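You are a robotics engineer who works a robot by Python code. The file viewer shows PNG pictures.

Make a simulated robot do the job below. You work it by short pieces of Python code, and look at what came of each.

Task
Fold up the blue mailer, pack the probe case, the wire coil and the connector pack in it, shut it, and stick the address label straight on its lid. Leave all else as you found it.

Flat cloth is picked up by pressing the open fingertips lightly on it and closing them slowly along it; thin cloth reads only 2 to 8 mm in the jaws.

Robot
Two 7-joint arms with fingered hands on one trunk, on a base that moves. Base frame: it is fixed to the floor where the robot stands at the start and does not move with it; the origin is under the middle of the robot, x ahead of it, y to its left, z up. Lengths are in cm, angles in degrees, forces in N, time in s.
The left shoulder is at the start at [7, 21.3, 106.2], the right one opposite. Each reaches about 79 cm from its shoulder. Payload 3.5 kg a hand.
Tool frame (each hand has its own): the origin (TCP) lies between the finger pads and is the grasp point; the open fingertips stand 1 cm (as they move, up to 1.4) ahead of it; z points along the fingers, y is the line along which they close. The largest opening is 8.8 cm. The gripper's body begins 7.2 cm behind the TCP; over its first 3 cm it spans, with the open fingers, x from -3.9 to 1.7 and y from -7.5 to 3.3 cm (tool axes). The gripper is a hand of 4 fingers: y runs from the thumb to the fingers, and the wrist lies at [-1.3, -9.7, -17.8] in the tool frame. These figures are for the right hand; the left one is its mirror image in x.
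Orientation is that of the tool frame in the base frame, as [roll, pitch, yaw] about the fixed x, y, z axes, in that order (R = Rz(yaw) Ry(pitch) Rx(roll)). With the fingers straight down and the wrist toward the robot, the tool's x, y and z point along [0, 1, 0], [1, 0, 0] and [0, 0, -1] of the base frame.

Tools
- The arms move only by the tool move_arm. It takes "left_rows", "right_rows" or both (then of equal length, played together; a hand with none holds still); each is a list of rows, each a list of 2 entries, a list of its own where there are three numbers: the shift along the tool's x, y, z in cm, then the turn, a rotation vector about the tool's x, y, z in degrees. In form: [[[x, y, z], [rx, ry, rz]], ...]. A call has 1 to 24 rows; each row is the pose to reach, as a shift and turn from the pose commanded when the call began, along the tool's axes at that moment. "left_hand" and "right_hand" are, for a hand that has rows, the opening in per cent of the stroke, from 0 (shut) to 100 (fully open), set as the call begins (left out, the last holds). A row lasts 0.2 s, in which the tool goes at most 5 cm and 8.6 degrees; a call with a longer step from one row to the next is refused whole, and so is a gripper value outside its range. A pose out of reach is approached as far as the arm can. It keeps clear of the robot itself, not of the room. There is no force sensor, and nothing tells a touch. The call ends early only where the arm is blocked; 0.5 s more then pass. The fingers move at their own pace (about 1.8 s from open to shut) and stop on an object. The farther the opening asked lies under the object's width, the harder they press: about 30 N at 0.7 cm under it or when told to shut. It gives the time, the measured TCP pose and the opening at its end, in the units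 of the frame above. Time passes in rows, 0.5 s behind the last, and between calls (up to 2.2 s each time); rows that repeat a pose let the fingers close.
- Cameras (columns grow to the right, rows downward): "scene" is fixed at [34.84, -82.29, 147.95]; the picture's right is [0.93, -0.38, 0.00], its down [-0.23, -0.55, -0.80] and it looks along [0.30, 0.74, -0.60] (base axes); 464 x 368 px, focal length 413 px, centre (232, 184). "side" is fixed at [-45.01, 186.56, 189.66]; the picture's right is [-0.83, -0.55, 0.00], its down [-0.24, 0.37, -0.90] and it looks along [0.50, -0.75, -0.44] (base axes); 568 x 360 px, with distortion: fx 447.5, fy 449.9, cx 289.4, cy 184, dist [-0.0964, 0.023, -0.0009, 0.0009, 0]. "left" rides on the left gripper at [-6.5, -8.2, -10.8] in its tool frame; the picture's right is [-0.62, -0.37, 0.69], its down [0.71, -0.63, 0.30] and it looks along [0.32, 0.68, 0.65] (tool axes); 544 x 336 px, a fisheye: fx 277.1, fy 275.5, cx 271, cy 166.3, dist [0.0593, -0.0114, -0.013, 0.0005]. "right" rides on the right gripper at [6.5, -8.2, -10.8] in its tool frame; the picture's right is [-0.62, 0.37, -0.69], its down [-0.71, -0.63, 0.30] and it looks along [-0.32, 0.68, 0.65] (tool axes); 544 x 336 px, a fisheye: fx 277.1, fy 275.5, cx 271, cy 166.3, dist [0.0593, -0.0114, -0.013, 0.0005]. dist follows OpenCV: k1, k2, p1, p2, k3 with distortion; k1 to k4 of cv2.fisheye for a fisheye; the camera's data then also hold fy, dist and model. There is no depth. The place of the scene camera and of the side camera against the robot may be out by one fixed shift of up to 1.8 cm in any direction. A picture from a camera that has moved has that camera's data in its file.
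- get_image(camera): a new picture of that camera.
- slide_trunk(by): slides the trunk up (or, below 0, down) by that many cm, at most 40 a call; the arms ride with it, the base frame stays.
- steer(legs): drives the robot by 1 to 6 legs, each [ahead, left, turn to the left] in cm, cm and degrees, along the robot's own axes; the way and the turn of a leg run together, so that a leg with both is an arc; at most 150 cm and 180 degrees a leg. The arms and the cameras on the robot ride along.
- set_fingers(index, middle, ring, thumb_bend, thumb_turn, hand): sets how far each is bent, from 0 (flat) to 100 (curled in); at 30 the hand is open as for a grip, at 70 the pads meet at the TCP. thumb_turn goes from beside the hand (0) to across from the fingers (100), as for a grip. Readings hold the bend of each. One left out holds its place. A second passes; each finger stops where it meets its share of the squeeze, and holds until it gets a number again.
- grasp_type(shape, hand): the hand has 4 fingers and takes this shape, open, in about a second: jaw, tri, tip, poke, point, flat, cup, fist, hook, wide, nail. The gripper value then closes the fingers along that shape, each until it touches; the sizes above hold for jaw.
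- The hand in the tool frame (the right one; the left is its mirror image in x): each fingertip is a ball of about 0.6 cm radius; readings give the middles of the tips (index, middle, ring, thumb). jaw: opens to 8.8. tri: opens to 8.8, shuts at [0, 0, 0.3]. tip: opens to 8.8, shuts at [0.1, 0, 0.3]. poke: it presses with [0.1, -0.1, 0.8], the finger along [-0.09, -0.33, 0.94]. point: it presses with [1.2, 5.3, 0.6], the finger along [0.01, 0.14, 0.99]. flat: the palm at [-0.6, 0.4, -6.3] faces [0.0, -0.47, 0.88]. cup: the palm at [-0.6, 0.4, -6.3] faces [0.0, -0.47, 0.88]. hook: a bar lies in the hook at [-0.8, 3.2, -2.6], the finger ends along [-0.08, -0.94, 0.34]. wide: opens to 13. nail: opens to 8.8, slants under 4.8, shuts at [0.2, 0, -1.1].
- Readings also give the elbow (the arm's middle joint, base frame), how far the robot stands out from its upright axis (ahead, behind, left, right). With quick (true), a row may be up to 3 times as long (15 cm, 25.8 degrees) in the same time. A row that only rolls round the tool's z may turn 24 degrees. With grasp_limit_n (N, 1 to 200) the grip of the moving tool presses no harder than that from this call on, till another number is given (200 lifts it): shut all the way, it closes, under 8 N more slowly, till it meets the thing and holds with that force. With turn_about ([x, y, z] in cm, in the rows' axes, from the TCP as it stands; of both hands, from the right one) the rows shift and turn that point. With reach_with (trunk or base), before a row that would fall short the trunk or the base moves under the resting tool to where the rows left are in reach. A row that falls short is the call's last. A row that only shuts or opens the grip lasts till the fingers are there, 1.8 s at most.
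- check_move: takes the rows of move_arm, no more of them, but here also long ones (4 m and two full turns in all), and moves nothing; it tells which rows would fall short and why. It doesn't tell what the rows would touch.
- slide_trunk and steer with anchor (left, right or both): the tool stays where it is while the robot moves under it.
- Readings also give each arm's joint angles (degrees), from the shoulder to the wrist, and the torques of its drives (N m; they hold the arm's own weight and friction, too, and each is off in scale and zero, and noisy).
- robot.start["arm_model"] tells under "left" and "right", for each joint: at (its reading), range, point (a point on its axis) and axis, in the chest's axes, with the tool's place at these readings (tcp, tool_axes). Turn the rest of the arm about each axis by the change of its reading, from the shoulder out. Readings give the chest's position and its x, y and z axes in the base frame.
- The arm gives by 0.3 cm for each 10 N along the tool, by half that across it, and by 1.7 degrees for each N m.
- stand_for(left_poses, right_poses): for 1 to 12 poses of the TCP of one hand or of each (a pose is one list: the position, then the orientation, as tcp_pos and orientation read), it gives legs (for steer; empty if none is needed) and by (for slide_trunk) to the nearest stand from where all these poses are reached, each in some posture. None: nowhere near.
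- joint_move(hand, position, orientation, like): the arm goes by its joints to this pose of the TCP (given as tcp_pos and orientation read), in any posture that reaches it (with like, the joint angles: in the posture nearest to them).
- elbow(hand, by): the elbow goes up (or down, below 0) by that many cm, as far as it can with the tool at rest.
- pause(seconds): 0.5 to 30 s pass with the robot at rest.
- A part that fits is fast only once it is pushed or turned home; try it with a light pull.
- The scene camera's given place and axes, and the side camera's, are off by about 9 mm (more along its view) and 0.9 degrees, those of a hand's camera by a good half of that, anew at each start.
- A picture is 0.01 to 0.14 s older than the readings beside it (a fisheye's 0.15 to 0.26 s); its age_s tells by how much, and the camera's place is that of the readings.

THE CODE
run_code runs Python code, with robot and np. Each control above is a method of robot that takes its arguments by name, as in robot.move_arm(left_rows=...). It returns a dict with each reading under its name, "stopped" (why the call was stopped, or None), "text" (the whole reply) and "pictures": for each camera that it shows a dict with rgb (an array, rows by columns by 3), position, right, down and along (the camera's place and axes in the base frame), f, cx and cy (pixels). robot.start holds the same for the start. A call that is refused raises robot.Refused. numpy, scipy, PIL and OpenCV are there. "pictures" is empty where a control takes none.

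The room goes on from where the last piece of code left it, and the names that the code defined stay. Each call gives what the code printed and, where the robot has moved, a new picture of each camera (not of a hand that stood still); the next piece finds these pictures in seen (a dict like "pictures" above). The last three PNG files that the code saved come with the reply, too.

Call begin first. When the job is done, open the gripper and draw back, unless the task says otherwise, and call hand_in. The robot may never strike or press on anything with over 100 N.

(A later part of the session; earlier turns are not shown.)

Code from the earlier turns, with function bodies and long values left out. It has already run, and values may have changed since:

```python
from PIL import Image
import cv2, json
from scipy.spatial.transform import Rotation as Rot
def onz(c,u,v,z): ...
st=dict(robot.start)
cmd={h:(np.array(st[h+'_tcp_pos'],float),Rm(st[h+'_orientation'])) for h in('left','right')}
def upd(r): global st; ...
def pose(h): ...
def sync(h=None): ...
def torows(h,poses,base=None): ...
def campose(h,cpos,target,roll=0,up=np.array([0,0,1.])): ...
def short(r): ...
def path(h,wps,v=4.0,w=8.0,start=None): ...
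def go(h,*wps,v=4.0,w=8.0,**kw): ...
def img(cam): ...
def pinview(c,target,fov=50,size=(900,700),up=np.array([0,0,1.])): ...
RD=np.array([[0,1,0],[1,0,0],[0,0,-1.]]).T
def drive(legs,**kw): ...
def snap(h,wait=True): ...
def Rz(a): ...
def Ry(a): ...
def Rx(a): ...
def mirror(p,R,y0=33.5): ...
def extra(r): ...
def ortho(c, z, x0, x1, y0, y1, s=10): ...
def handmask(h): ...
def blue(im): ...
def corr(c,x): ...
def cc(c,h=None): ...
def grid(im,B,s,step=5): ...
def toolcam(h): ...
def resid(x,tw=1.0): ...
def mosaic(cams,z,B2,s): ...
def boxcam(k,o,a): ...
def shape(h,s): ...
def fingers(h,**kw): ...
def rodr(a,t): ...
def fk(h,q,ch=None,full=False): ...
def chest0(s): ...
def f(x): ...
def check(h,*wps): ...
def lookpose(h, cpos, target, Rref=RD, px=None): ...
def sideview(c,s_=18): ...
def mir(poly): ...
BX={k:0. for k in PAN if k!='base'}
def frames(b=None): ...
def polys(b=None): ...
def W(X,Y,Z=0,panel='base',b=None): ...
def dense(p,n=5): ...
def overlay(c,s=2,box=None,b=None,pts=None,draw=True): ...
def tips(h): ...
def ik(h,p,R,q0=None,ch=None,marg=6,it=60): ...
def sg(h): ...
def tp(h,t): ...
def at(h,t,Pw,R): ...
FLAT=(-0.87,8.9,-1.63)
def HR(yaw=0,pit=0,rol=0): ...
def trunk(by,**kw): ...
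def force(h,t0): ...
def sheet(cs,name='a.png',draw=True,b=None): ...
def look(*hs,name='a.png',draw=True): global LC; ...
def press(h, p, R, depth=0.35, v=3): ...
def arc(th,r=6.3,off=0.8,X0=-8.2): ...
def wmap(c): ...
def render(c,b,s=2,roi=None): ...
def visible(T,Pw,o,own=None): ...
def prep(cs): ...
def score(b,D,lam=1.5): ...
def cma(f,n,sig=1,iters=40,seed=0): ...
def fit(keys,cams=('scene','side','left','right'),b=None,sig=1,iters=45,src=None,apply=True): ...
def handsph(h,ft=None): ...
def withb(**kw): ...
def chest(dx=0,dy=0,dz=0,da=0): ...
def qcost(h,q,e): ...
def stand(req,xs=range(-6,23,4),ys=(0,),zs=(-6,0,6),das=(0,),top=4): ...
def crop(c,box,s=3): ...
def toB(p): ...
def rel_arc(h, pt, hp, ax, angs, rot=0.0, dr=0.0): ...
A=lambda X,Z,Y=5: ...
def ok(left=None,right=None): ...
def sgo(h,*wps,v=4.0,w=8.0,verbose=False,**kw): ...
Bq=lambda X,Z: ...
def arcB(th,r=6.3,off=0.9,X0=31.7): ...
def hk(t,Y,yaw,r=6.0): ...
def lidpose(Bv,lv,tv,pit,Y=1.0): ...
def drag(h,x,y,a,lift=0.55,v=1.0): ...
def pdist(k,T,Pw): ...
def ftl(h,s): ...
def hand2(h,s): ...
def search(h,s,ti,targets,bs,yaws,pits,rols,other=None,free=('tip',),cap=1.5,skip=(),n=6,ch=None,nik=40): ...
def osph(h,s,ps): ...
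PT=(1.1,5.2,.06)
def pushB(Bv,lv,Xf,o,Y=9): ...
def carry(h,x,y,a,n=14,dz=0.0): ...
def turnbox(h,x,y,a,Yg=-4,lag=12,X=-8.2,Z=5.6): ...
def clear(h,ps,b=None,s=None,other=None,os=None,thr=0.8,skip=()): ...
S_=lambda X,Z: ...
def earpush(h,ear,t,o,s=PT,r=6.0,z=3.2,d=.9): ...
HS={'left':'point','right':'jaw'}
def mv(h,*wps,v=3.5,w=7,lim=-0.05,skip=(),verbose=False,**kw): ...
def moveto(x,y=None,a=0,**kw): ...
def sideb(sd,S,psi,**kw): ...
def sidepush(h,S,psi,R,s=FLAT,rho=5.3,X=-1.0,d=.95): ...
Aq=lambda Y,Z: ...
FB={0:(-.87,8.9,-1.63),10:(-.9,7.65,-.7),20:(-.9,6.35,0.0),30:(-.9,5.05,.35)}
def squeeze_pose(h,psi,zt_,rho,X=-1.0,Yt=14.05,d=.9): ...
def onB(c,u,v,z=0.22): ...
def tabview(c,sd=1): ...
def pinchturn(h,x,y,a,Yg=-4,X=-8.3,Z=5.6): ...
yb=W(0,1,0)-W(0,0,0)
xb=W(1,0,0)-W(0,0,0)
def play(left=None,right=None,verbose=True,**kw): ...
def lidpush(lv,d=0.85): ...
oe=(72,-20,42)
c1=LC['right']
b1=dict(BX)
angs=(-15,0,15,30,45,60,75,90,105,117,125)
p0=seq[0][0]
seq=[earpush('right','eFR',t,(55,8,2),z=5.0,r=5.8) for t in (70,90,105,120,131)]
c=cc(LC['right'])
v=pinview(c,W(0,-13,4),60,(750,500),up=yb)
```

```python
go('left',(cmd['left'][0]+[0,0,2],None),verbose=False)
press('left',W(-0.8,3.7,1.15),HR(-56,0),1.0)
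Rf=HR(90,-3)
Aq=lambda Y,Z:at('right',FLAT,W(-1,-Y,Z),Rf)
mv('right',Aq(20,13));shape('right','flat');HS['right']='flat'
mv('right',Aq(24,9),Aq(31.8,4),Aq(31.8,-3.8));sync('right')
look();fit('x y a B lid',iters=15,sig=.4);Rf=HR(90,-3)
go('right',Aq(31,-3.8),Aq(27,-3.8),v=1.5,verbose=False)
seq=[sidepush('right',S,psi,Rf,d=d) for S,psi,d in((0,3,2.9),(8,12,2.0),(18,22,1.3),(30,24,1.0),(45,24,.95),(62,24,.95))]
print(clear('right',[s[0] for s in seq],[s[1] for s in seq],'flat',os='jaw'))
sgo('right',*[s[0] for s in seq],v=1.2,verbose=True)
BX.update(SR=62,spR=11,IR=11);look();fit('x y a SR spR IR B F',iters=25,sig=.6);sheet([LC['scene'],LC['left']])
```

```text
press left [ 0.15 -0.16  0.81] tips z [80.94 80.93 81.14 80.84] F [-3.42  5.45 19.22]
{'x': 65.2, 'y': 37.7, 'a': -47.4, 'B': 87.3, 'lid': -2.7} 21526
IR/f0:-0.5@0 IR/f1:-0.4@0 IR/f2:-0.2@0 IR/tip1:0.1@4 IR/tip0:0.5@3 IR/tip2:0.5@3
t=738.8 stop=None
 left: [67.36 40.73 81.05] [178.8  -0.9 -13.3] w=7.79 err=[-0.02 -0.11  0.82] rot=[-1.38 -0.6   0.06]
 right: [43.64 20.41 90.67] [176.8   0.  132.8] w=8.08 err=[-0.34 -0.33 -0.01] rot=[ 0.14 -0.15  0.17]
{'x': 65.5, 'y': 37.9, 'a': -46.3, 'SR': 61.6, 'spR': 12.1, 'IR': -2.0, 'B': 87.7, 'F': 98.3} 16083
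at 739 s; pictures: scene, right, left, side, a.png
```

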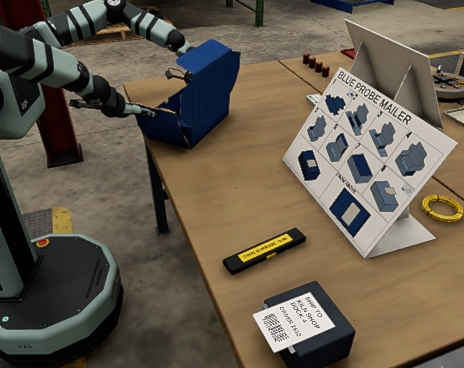

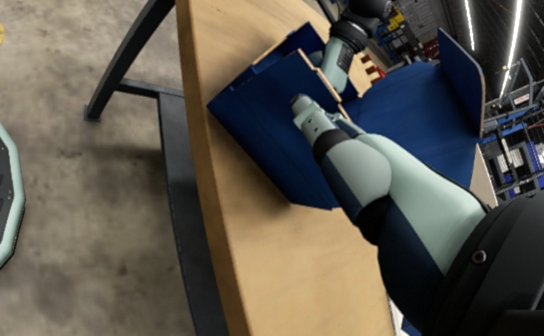

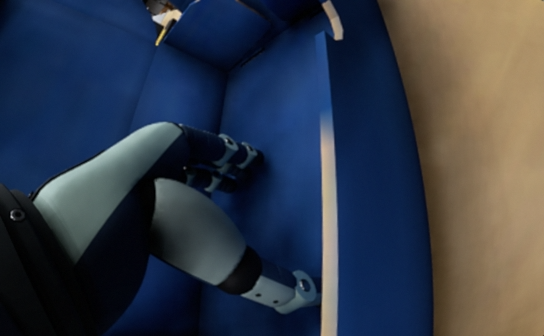

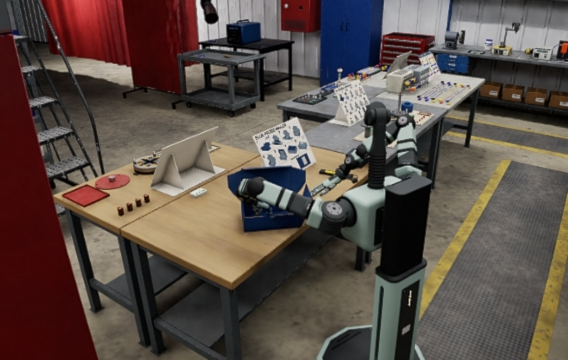

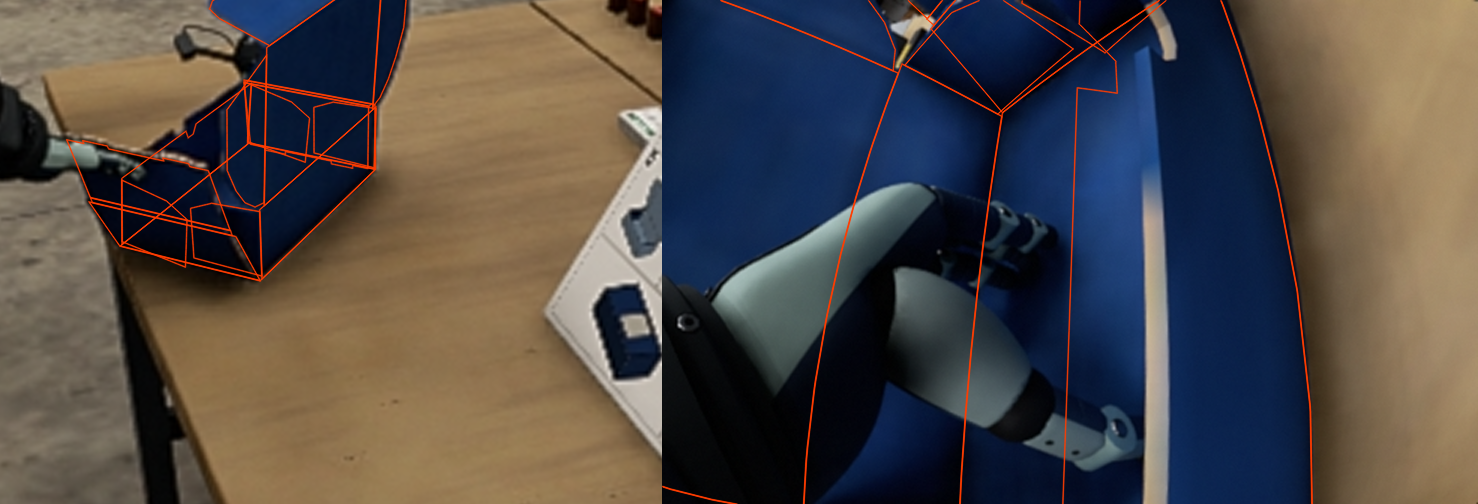

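```python
BX.update(F=90,x=65.3,y=37.8,a=-47.1)
seq=[sidepush('right',S,psi,HR(90,pt)) for S,psi,pt in((75,18,-3),(88,22,-3),(91,40,-3),(91,55,-2),(91,70,0),(91,85,3),(91,100,6))]
print(clear('right',[s[0] for s in seq],[s[1] for s in seq],'flat',os='jaw',thr=1.2))
sgo('right',*[s[0] for s in seq[:3]],v=1.0,verbose=True)
c1=snap('scene')
sgo('right',*[s[0] for s in seq[3:]],v=.9,verbose=True)
BX.update(SR=90,spR=48,IR=48);look();fit('x y a SR spR IR B',('scene','side','right'),iters=25,sig=.5)
Image.fromarray(np.hstack([overlay(cc(c1),3.5,(110,60,240,175),draw=False),overlay(cc(LC['scene']),3.5,(110,60,240,175),draw=False),overlay(cc(LC['right']),1.2)[:402]])).save('a.png')
```

```text
IR/tip1:0.1@0 IR/tip0:0.5@6 IR/tip2:0.5@6 IR/f1:0.9@6
t=744.0 stop=None
 left: [67.42 40.78 81.13] [178.9  -1.1 -13.2] w=7.79 err=[ 0.04 -0.06  0.9 ] rot=[-1.32 -0.82  0.16]
 right: [50.01 26.16 91.11] [176.8   0.  132.7] w=8.08 err=[-0.23 -0.2   0.14] rot=[ 0.14 -0.15 -0.2 ]
t=746.7 stop=None
 left: [67.55 40.68 81.25] [178.9  -1.2 -13. ] w=7.97 err=[ 0.17 -0.16  1.02] rot=[-1.34 -0.92  0.36]
 right: [51.94 28.   87.6 ] [-174.5   -0.1  133. ] w=8.08 err=[-0.26 -0.18  0.13] rot=[ 0.41 -0.3   0.1 ]
{'x': 65.6, 'y': 38.0, 'a': -47.1, 'SR': 89.4, 'spR': 49.0, 'IR': 42.0, 'B': 88.0} 10663
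at 747 s; pictures: scene, right, side, a.png
```

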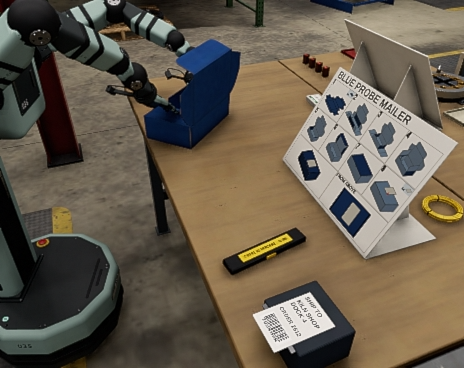

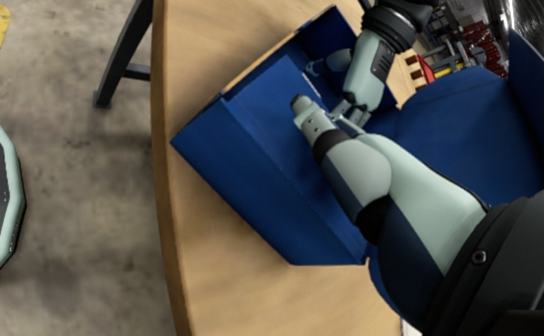

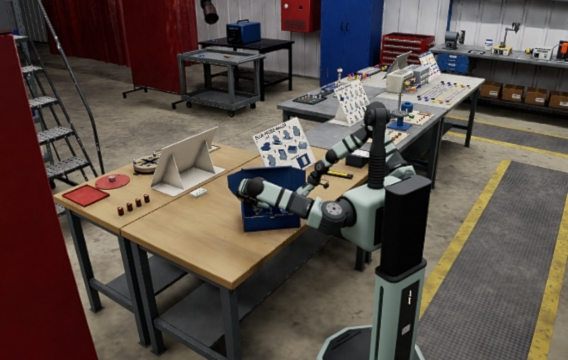

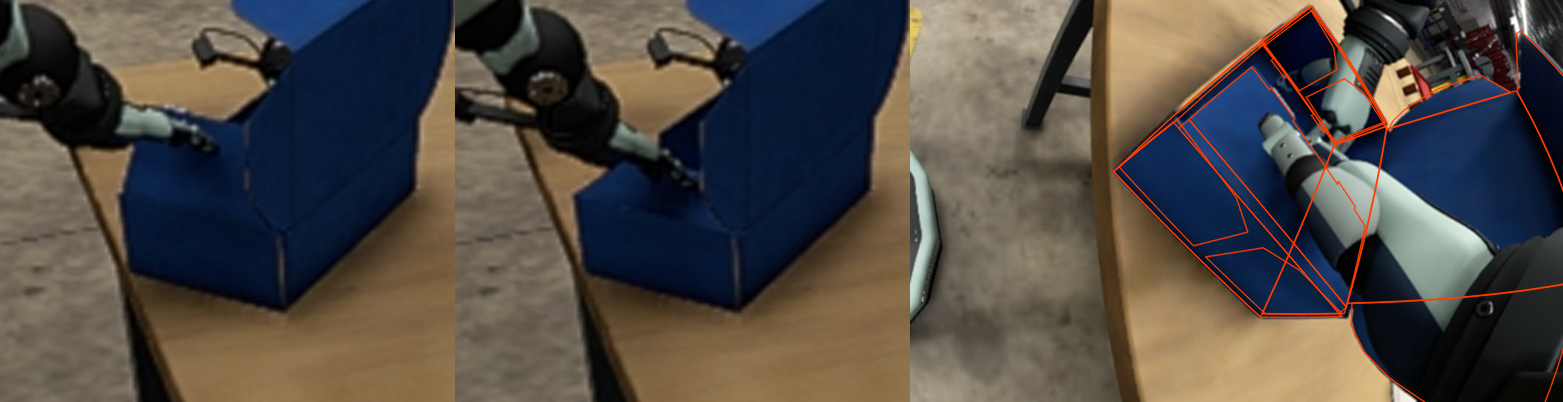

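```python
fingers('right',thumb_turn=97,thumb_bend=30);upd(robot.pause(seconds=1.5));sync('right')
for b_,pt in((10,-5),(20,-14),(30,-22)):
    ps,bb=sidepush('right',91,97,HR(90,pt),s=FB[b_],rho=5.1)
    go('right',ps,v=.8,w=4,verbose=False)
    fingers('right',index=b_,middle=b_,ring=b_)
    print(b_,toB(tips('right')[[1,3]]).ravel())
shape('right','jaw');HS['right']='jaw'
sch=[(98,5.3,5.0,16.0),(100,5.3,4.9,15.0),(103,5.2,4.8,14.1),(113,4.9,4.8,14.0),(124,4.6,4.8,14.0),(135,4.3,4.8,14.0),(146,4.1,4.8,14.0),(156,4.0,4.5,14.0),(165,4.0,4.2,14.0)]
for psi,z_,rho,Yt in sch:
    ps,pct,b,pit=squeeze_pose('right',psi,z_,rho,Yt=Yt)
    go('right',ps,ps,v=.7,w=4,verbose=False,right_hand=pct,grasp_limit_n=30)
    print(psi,round(pit),st['right_gripper_width'],toB(tips('right')[[1,3]]).ravel(),pose('right')[0]-cmd['right'][0])
look();Image.fromarray(np.hstack([tabview(cc(LC['left']),-1),overlay(cc(LC['scene']),3.83,(110,60,240,175),draw=False)[:440]])).save('a.png')
```

```text
10 [ -1.11  -7.07   8.12  -2.36 -19.95   6.35]
20 [ -0.81  -6.36   8.44  -2.26 -18.     5.52]
30 [ -1.15  -7.13   8.9   -2.34 -16.63   5.08]
98 -20 7.66 [ -0.82  -8.15   8.18  -1.75 -13.88   5.81] [ 0.15 -0.06  0.17]
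100 -22 6.61 [ -0.84  -7.71   8.12  -1.83 -14.53   5.5 ] [ 0.14 -0.02  0.08]
103 -23 5.68 [ -1.1   -7.52   8.05  -1.99 -13.9    5.25] [0.05 0.19 0.05]
113 -19 4.79 [ -0.86  -7.97   7.19  -1.75 -13.82   5.05] [ 0.17 -0.01  0.2 ]
124 -14 4.83 [ -0.97  -7.97   6.3   -1.85 -13.98   4.68] [0.14 0.1  0.19]
135 -10 4.04 [ -1.05  -8.59   5.38  -1.97 -13.84   4.46] [0.08 0.07 0.13]
146 -4 3.3 [ -0.96  -9.58   4.53  -1.91 -13.96   4.29] [-0.07 -0.13  0.12]
156 -2 2.5 [ -0.81 -10.4    4.27  -1.66 -13.78   4.21] [ 0.01 -0.25  0.06]
165 0 2.14 [ -0.76 -10.85   4.16  -1.78 -13.89   4.16] [ 0.05 -0.19  0.05]
at 770 s; pictures: scene, right, side, a.png
```

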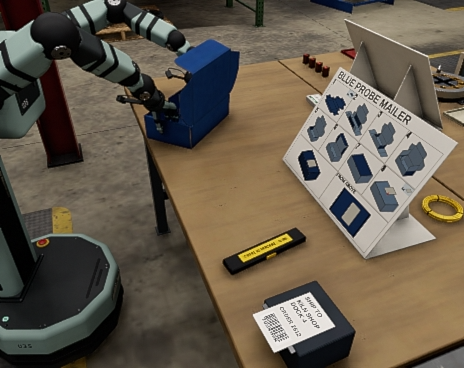

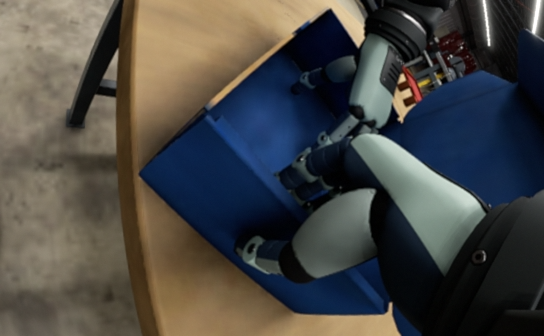

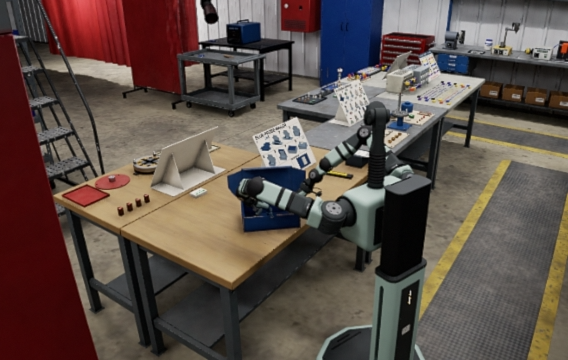

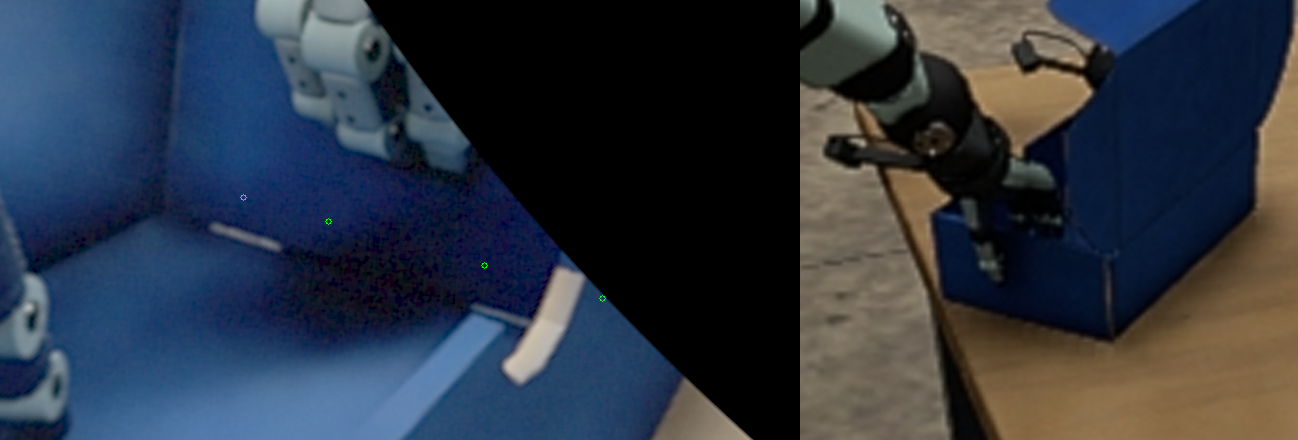

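```python
t0=np.array(st['right_joint torques']);sync('right')
first=True
for pit,Y,z in((0,-12.55,4.25),(-4,-12.7,4.3),(-8,-12.8,4.35),(-12,-12.85,4.4),(-15,-12.85,4.45)):
    R=HR(90,pit);ps=(W(-1,Y,z)-R@np.array([-.9,0,.3]),R)
    go('right',ps,ps,v=.3,w=2,verbose=False,**({'right_hand':0} if first else {}));first=False
    print(pit,st['right_gripper_width'],toB(tips('right')[[1,3]]).ravel(),pose('right')[0]-cmd['right'][0],force('right',t0))
    if st['right_gripper_width']<0.95: break
look();Image.fromarray(np.hstack([tabview(cc(LC['left']),-1),overlay(cc(LC['scene']),3.83,(110,60,240,175),draw=False)[:440]])).save('a.png')
```

```text
0 1.47 [ -1.01 -11.3    4.27  -1.91 -13.89   4.24] [ 0.13 -0.06 -0.11] [ 2.02 -3.83 -2.32]
-4 1.38 [ -0.92 -11.37   4.17  -1.82 -13.69   4.13] [ 0.14  0.06 -0.3 ] [-0.08 -2.52 -3.66]
-8 1.38 [ -1.07 -11.63   4.28  -2.12 -13.8    4.1 ] [-0.06  0.06 -0.32] [-1.5  -5.36 -4.  ]
-12 0.98 [ -1.07 -11.86   4.36  -2.11 -13.49   4.3 ] [-0.01  0.17 -0.29] [-2.7  -3.87 -5.1 ]
-15 0.92 [ -1.09 -11.85   4.43  -2.09 -13.5    4.18] [-0.01  0.2  -0.31] [-1.82 -4.51 -5.04]
at 777 s; pictures: scene, right, side, a.png
```

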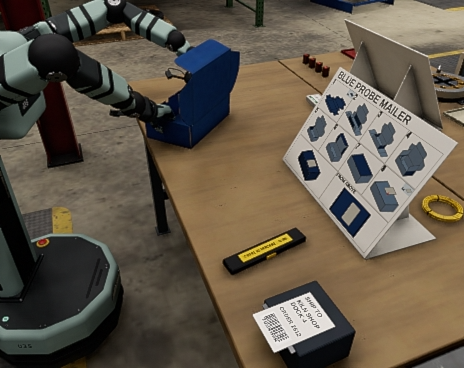

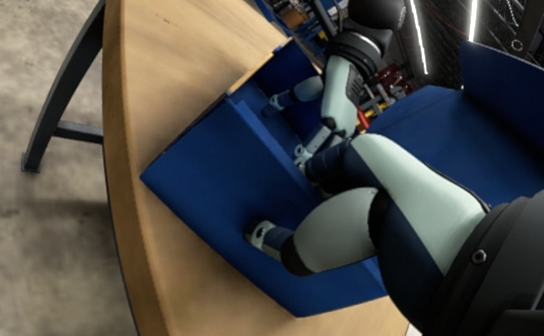

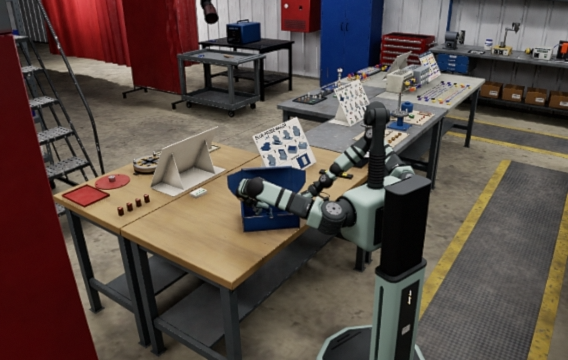

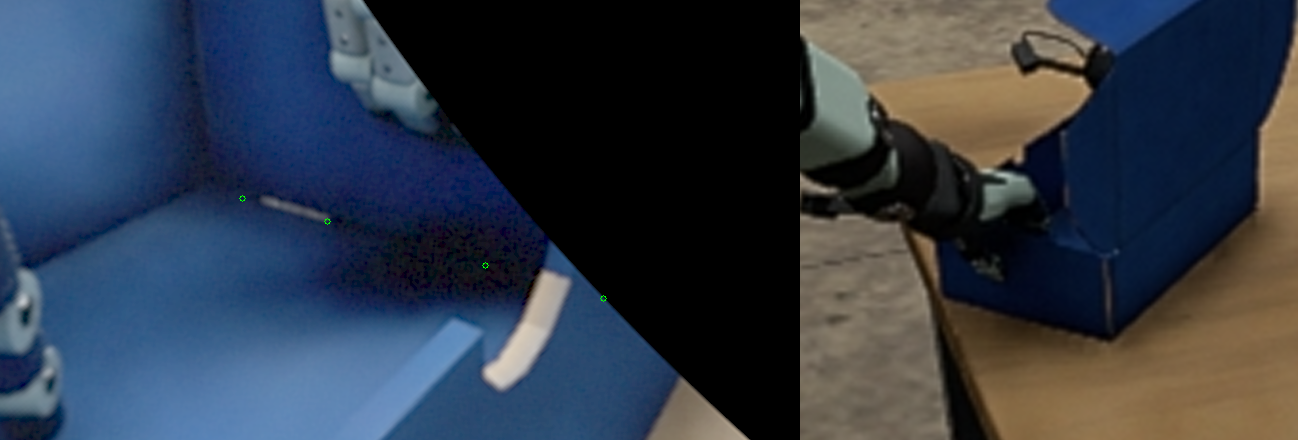

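```python
for pit,z in((-7,4.2),(2,4.1)):
    R=HR(90,pit);ps=(W(-1,-12.85,z)-R@np.array([-.9,0,.3]),R);go('right',ps,v=.3,w=3,verbose=False);print(st['right_gripper_width'])
play(right=[cmd['right']]*6,right_hand=45,verbose=False)
go('right',(cmd['right'][0]+[0,0,6]-yb*1,None),v=1.5,verbose=False)
BX.update(SR=90,spR=90,IR=90,eFR=90,eBR=90,F=90,B=89)
mv('right',(W(-3,-17,12),HR(90,0)))
look();fit('x y a SR F B lid tuck dL dR',('scene','side','right'),iters=25,sig=.5)
Image.fromarray(np.hstack([tabview(cc(LC['left']),-1),overlay(cc(LC['right']),1.31)[:440]])).save('a.png')
```

```text
0.82
0.82
{'x': 65.5, 'y': 38.0, 'a': -47.2, 'SR': 92.2, 'F': 89.5, 'B': 88.4, 'lid': -2.2, 'tuck': 69.4, 'dL': 0.8, 'dR': 2.2} 8824
at 786 s; pictures: scene, right, side, a.png
```

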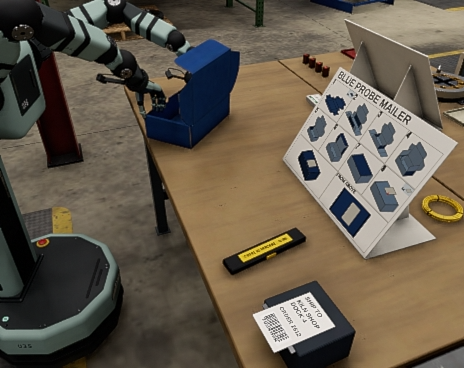

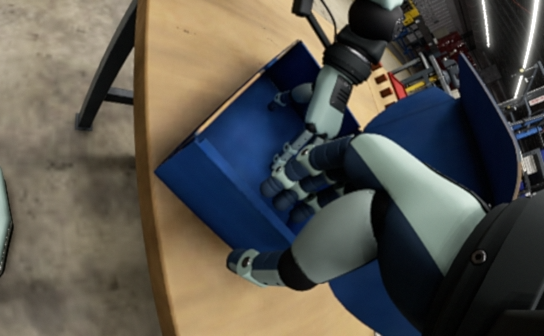

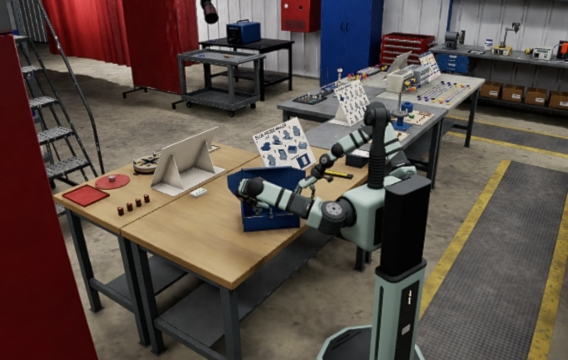

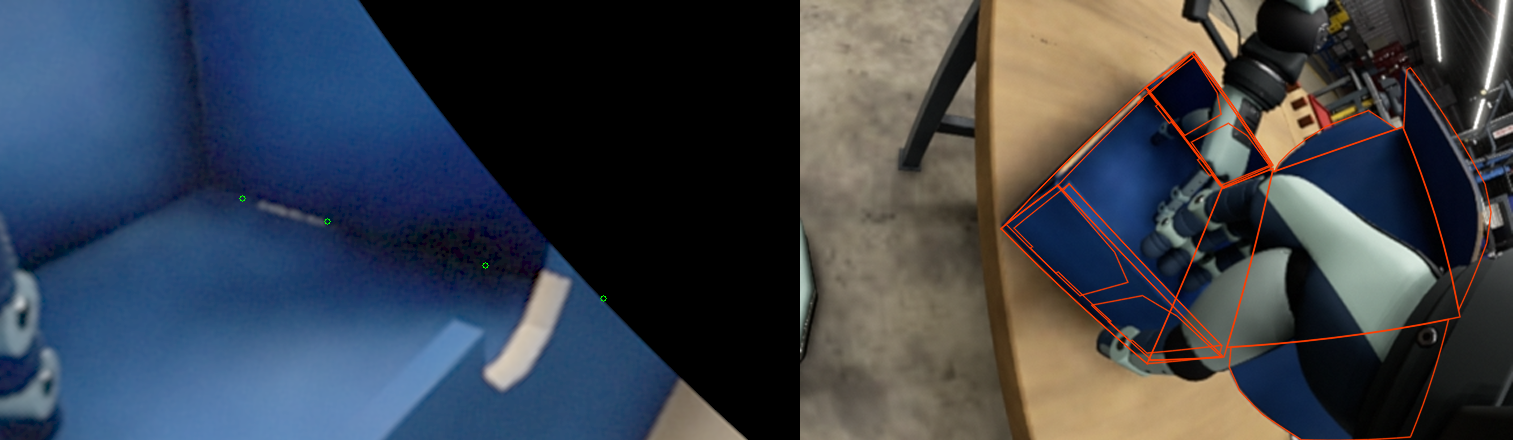

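```python
import inspect
go('left',(cmd['left'][0]+[0,0,2.5],None),v=1.5,verbose=False)
mv('left',(W(-2.3,2,10.5),HR(-48,-12)),(W(-8,8,16),HR(-20,-12)))
look('scene','side','right')
fit('x y a B lid tuck dL dR',cams=('scene','side','right'))
sheet([LC[h] for h in ('scene','side','right')])
```

```text
{'x': 65.8, 'y': 37.8, 'a': -46.7, 'B': 88.2, 'lid': -0.2, 'tuck': 71.1, 'dL': -1.1, 'dR': -1.4} 9560
at 791 s; pictures: scene, left, side
```

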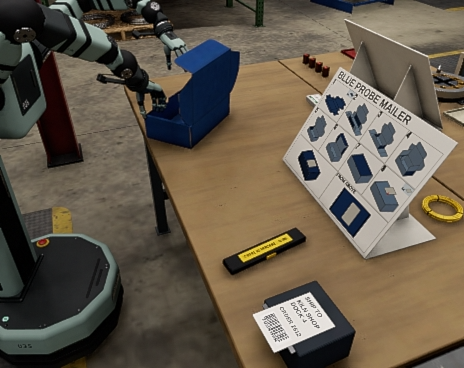

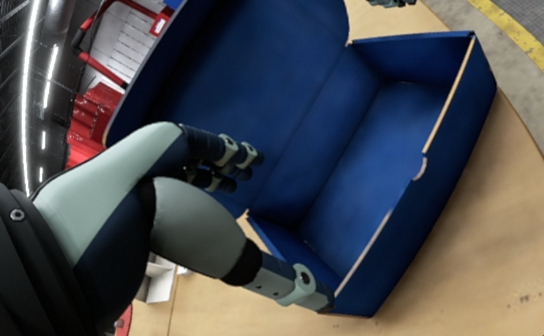

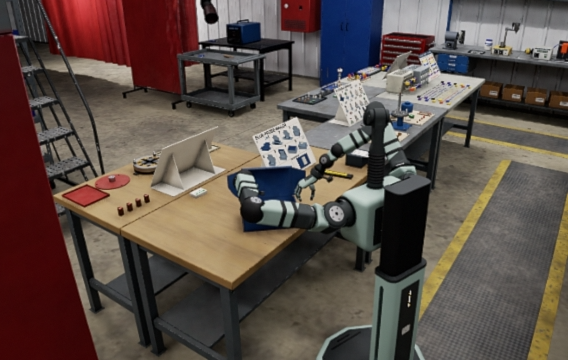

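```python
import os
print(os.getcwd(),[f for f in os.listdir('.')][:40])
c=LC['scene']
im=cv2.resize(c['rgb'][50:270,270:464],None,fx=5,fy=5,interpolation=cv2.INTER_CUBIC)
Image.fromarray(im).save('card.png')
```

```text
/workdir/runs/start0 ['now.json', '.link', '.new', 'a.png', '.mark', 'c.png', '.shown', 'printed.txt', 'pics', 'b.png']
at 791 s; pictures: card.png
```

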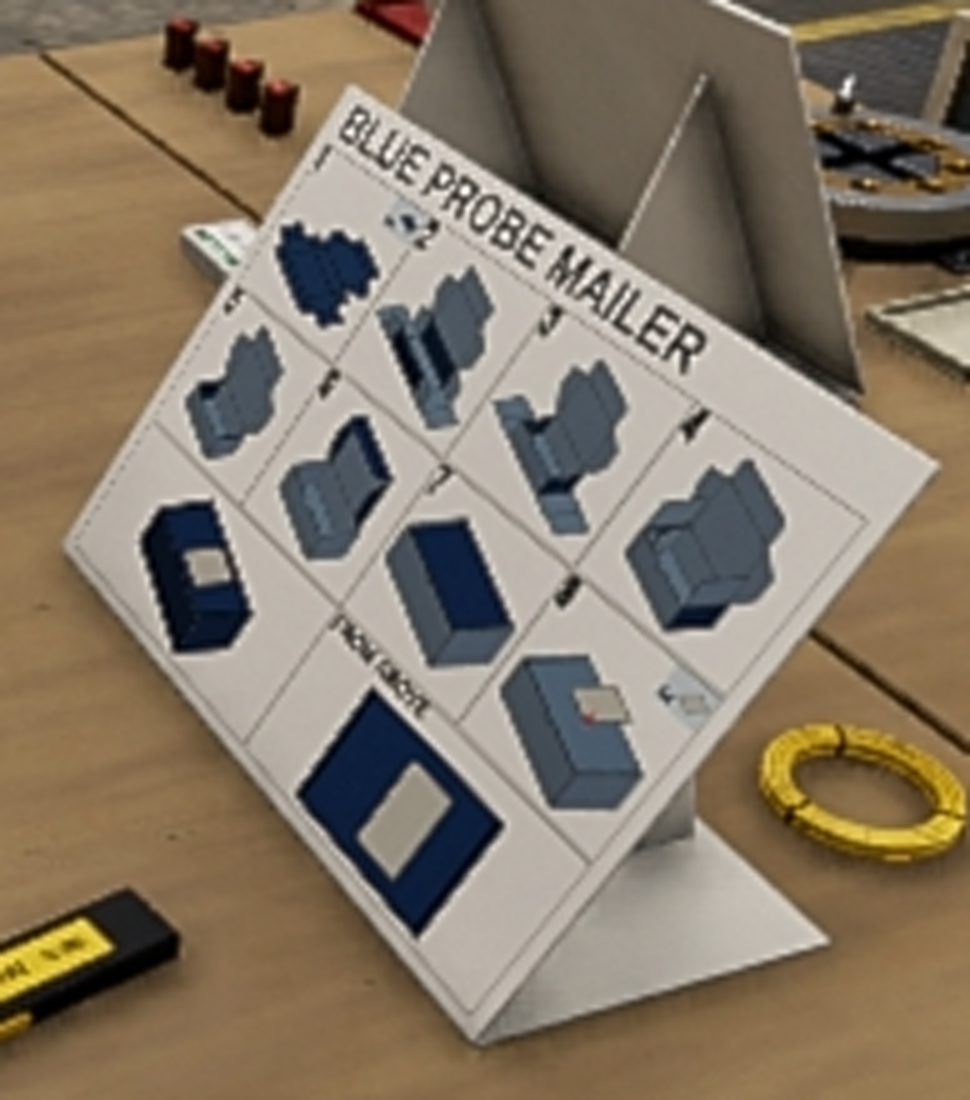

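```python
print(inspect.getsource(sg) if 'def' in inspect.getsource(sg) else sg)
sgo('right',(np.array([47,22,102.]),HR(70,0)),(np.array([42,10,108.]),Rz(0)@RD))
print(st['right_joint angles'],st['left_joint angles'])
h='left';R=HR(11*sg(h),5);pg=W(-8.3,4.5,5.6)
print(clear(h,[(pg+[0,0,7],R),(pg,R)],None,'jaw',thr=0.5))
print(check(h,(pg+[0,0,7],R),(pg,R)))
c=cc(LC['scene'])
for nm,u,v,z in [('coil',442,208,81),('card fr',365,258,80),('foot br',436,238,80),('card fl',283,159,80)]: print(nm,onz(c,u,v,z))
```

```text
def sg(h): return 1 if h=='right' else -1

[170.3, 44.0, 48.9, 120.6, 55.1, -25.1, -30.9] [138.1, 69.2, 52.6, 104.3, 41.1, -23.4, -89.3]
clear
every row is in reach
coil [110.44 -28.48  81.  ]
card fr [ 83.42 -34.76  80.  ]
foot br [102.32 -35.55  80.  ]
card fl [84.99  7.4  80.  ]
at 794 s; pictures: scene, right, side
```

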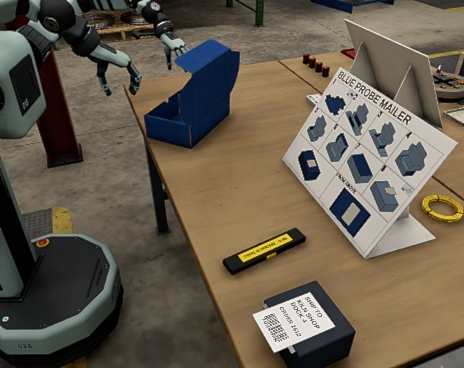

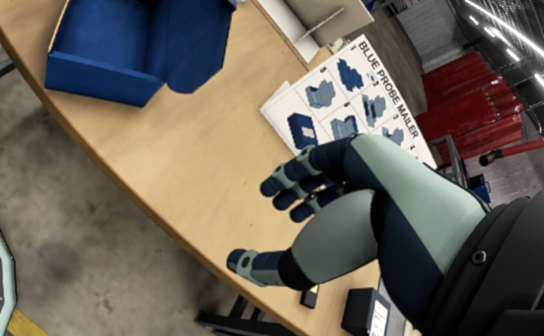

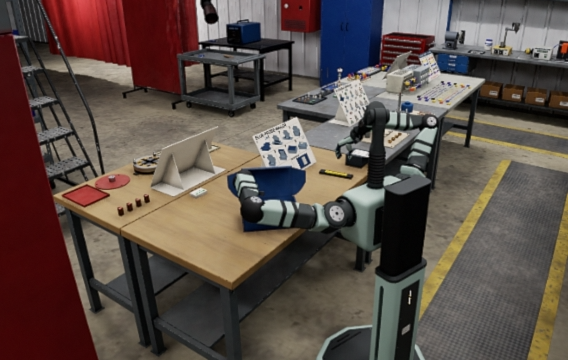

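```python
pinchturn('left',67,37,0,Yg=4.5)
mv('left',(np.array([50,48,102.]),RD))
look()
fit('x y a B lid tuck dL dR',cams=('scene','side','left'),sig=1.5)
sheet([LC[h] for h in ('scene','left')])
```

```text
{'x': 67.1, 'y': 37.4, 'a': 1.1, 'B': 87.2, 'lid': -0.1, 'tuck': 73.2, 'dL': -1.5, 'dR': 1.9} 11029
at 810 s; pictures: scene, left, side, a.png
```

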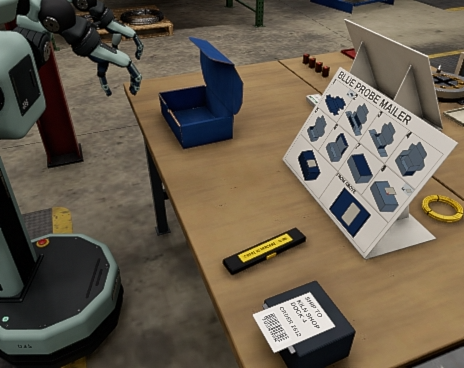

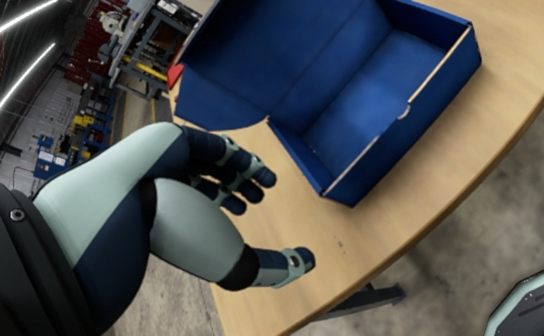

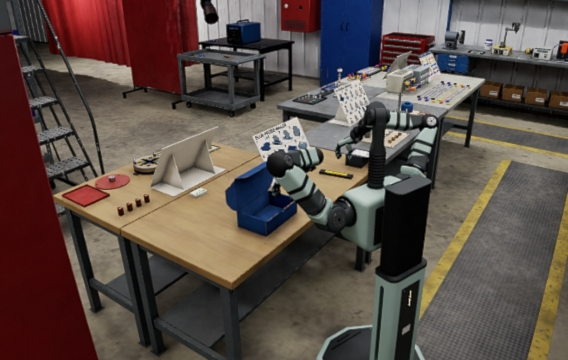

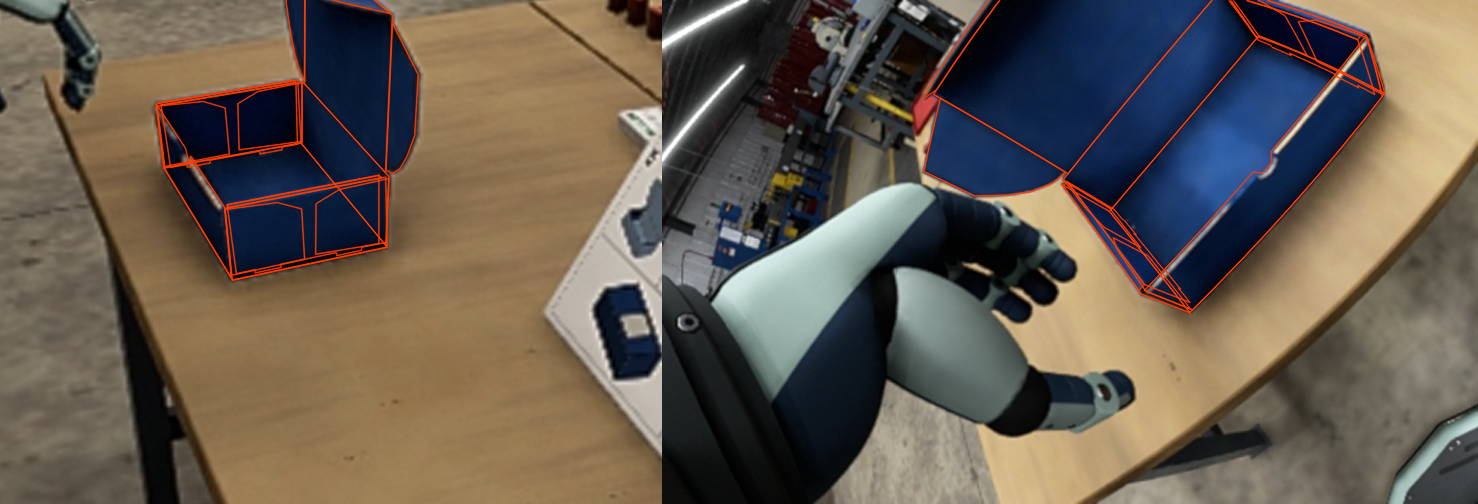

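```python
BX.update(SR=90,SL=90)
p,R=lookpose('left',(56,41,104),(67,36,80),RD,px=(380,120));print(p,Rot.from_matrix(R@RD.T).as_rotvec(degrees=True))
print(clear('left',(p,R),None,'jaw',thr=2))
mv('left',(p,R),lim=1)
look()
c=cc(LC['left'])
v=pinview(c,W(0,0,2),fov=75,size=(1100,800),up=np.array([1,0,0.]))
im=(255*(v['rgb']/255.)**0.6).astype(np.uint8)
Image.fromarray(im).save('a.png')
```

```text
[62.4  45.65 91.2 ] [-5.9  11.13 -5.03]
clear
at 812 s; pictures: scene, left, side, a.png
```

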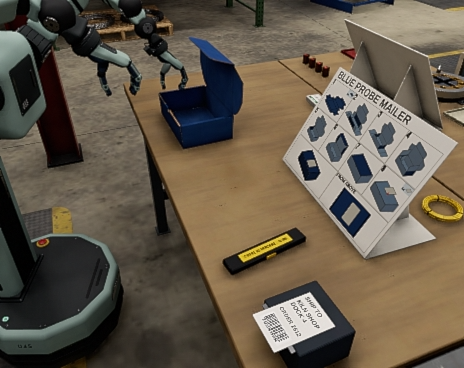

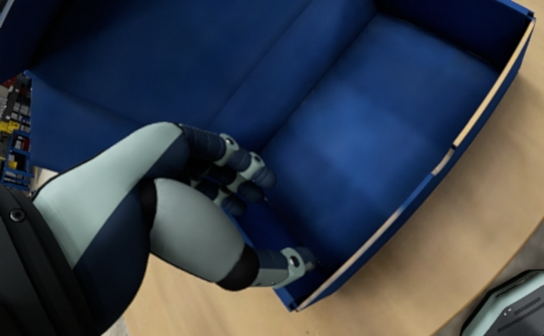

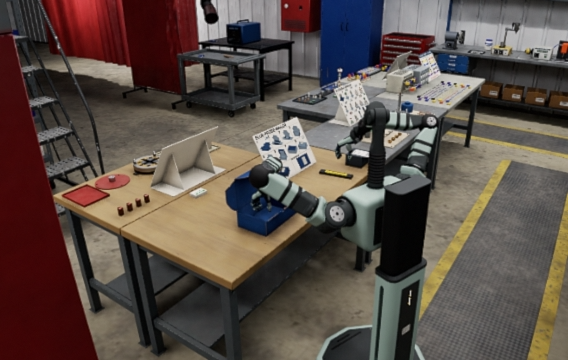

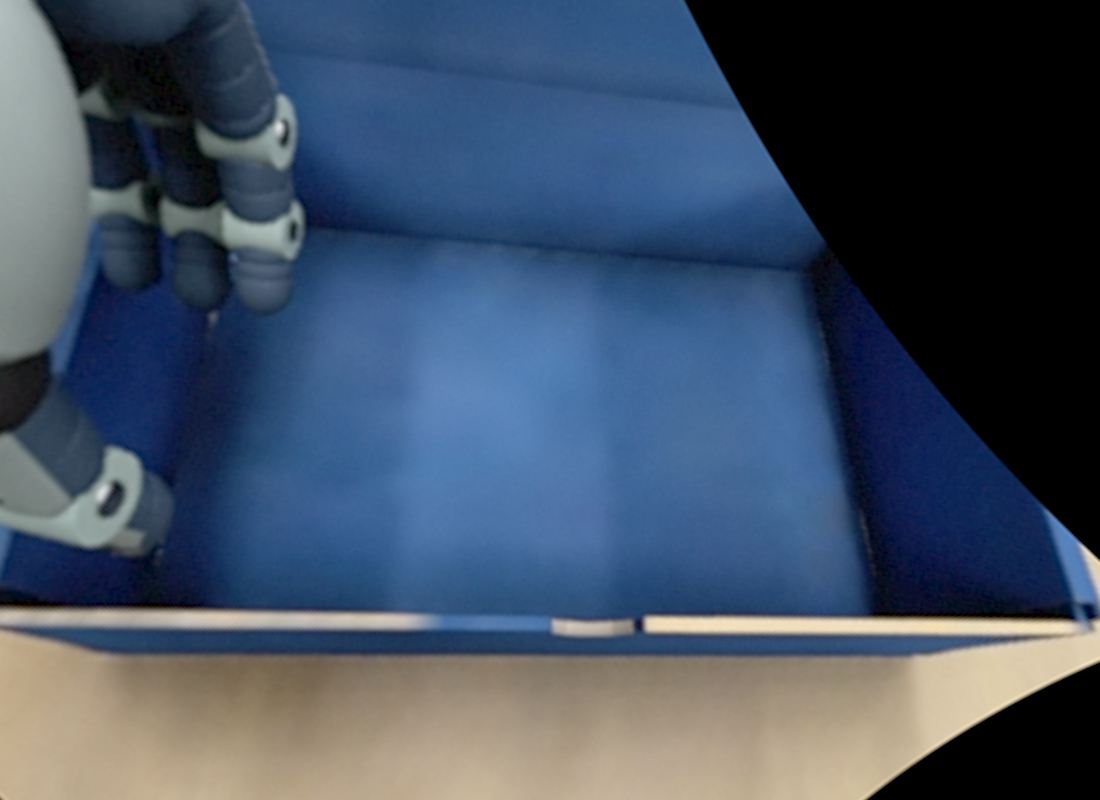

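```python
def rp(a,l,z):
    x,y,hd=st['robot x, y, heading'];return np.array([x,y,0])+Rz(hd)@np.array([a,l,z])
def RR(yaw=0,pit=0,rol=0): return Rz(st['robot x, y, heading'][2]+yaw)@Ry(pit)@Rx(rol)@RD
def RW(yaw=0,pit=0,rol=0): return Rz(yaw)@Ry(pit)@Rx(rol)@RD
mv('left',(np.array([52,48,102.]),RD),lim=1)
sgo('left',(rp(40,20,106),RR(0,-15)))
sgo('right',(rp(40,-20,106),RR(0,-15)))
drive([[0,0,19.9]])
moveto(5,-25,0)
look()
print(st['left_joint angles'],st['right_joint angles'],st['stands out'])
```

```text
retry ['row 4 (row 4: the arm is stretched; short by 0.5 cm and 0.0 degrees)']
retry ['row 1 (row 1: joint 1, 4 at its end (1 is at the shoulder); short by 0.3 cm and 2.0 degrees)']
STOPPED None {'left hand out of reach, approached as far as the arm can': 'row 1 (row 1: the arm is stretched; short by 0.5 cm and 0.0 degrees)'}
t=816.6 stop=None
 left: [ 49.75  46.95 106.17] [167.3   0.2  70.5] w=4.29 err=[0. 0. 0.] rot=[0. 0. 0.]
 right: [ 42.16   9.94 107.91] [-179.9   -0.1   90. ] w=3.85 err=[ 0.16 -0.06 -0.09] rot=[0.1 0.1 0. ]
Traceback (most recent call last):
  File "code120", line 6, in <module>
    sgo('left',(rp(40,20,106),RR(0,-15)))
    ~~~^^^^^^^^^^^^^^^^^^^^^^^^^^^^^^^^^^
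  File "code45", line 9, in sgo
    ps=path(h,wps,v,w);ok(**{h:ps});return play(**{h:ps},verbose=verbose,**kw)
                                           ~~~~^^^^^^^^^^^^^^^^^^^^^^^^^^^^^^^
  File "code100", line 17, in play
    print('STOPPED',r['stopped'],ex);print(short(r));raise RuntimeError('move ended early')
                                                     ^^^^^^^^^^^^^^^^^^^^^^^^^^^^^^^^^^^^^^
RuntimeError: move ended early
at 817 s; pictures: scene, left, side
```

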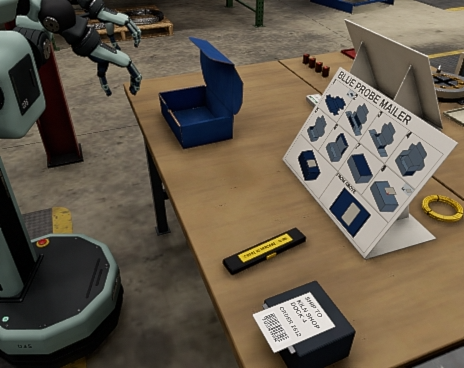

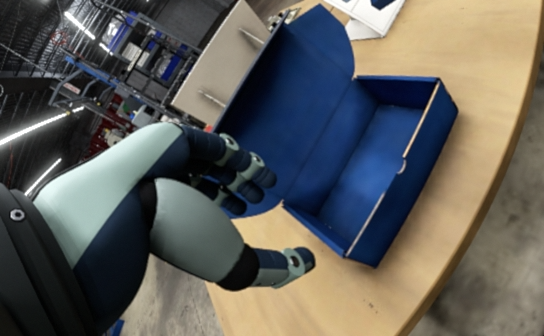

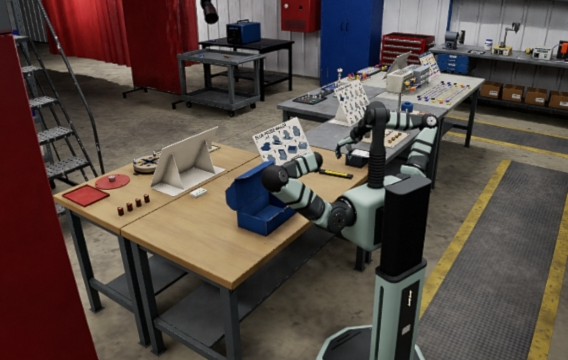

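```python
print(st['left_joint angles'],st['right_joint angles'])
drive([[-4,0,0],[0,0,19.9]])
moveto(0,-25,0)
look()
print(st['left_joint angles'],st['right_joint angles'],st['stands out'])
```

```text
[172.0, 50.9, 66.4, 146.3, 74.9, -11.1, 3.1] [170.0, 43.7, 48.9, 120.7, 54.9, -24.7, -30.8]
t=819.1 stop=None
 left: [ 41.47  63.11 106.49] [167.6  -0.4  89.7] w=4.29 err=[0. 0. 0.] rot=[0. 0. 0.]
 right: [ 46.77  25.71 108.02] [-179.9   -0.1  109.8] w=3.85 err=[0. 0. 0.] rot=[0. 0. 0.] [0.95, 42.75, -0.1]
t=823.3 stop=None
 left: [ 40.51  -5.84 106.45] [167.5  -0.6  88.9] w=4.29 err=[0. 0. 0.] rot=[0. 0. 0.]
 right: [ 45.37 -43.64 107.9 ] [-180.     0.2  109. ] w=3.85 err=[0. 0. 0.] rot=[0. 0. 0.] [-0.09, -25.69, -0.8]
[171.1, 52.6, 67.2, 145.9, 76.4, -11.1, 0.4] [169.9, 43.3, 48.9, 121.3, 54.8, -23.9, -30.6] [51.6, 26.4, 50.1, 47.3]
at 824 s; pictures: scene, right, left, side
```

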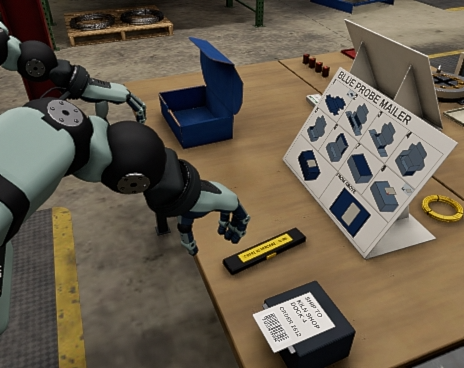

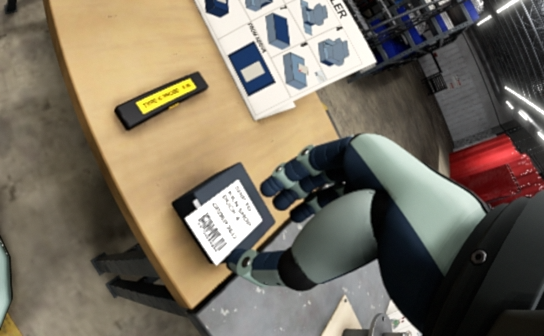

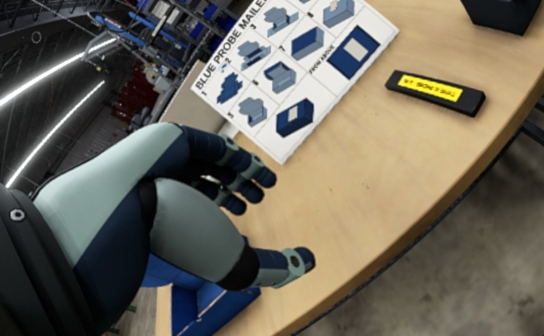

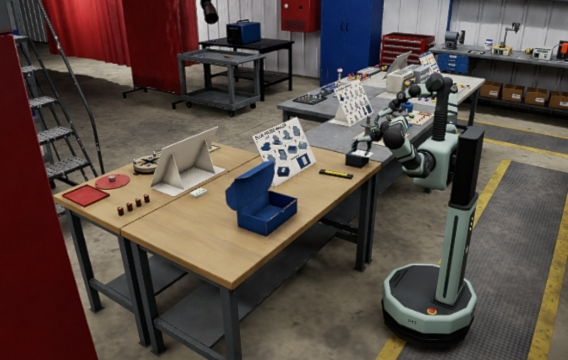

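```python
B=(50,78,-32,-10);ims=[]
for h in ('scene','left','right'):
    im,_=ortho(cc(LC[h]),82.0,*B,s=25);ims.append(grid(im,B,25,2))
Image.fromarray(np.hstack(ims)).save('a.png')
Image.fromarray(np.hstack([crop(LC['left'],(375,50,495,140),6),crop(LC['right'],(100,55,220,145),6)])).save('b.png')
```

```text
at 824 s; pictures: a.png, b.png
```

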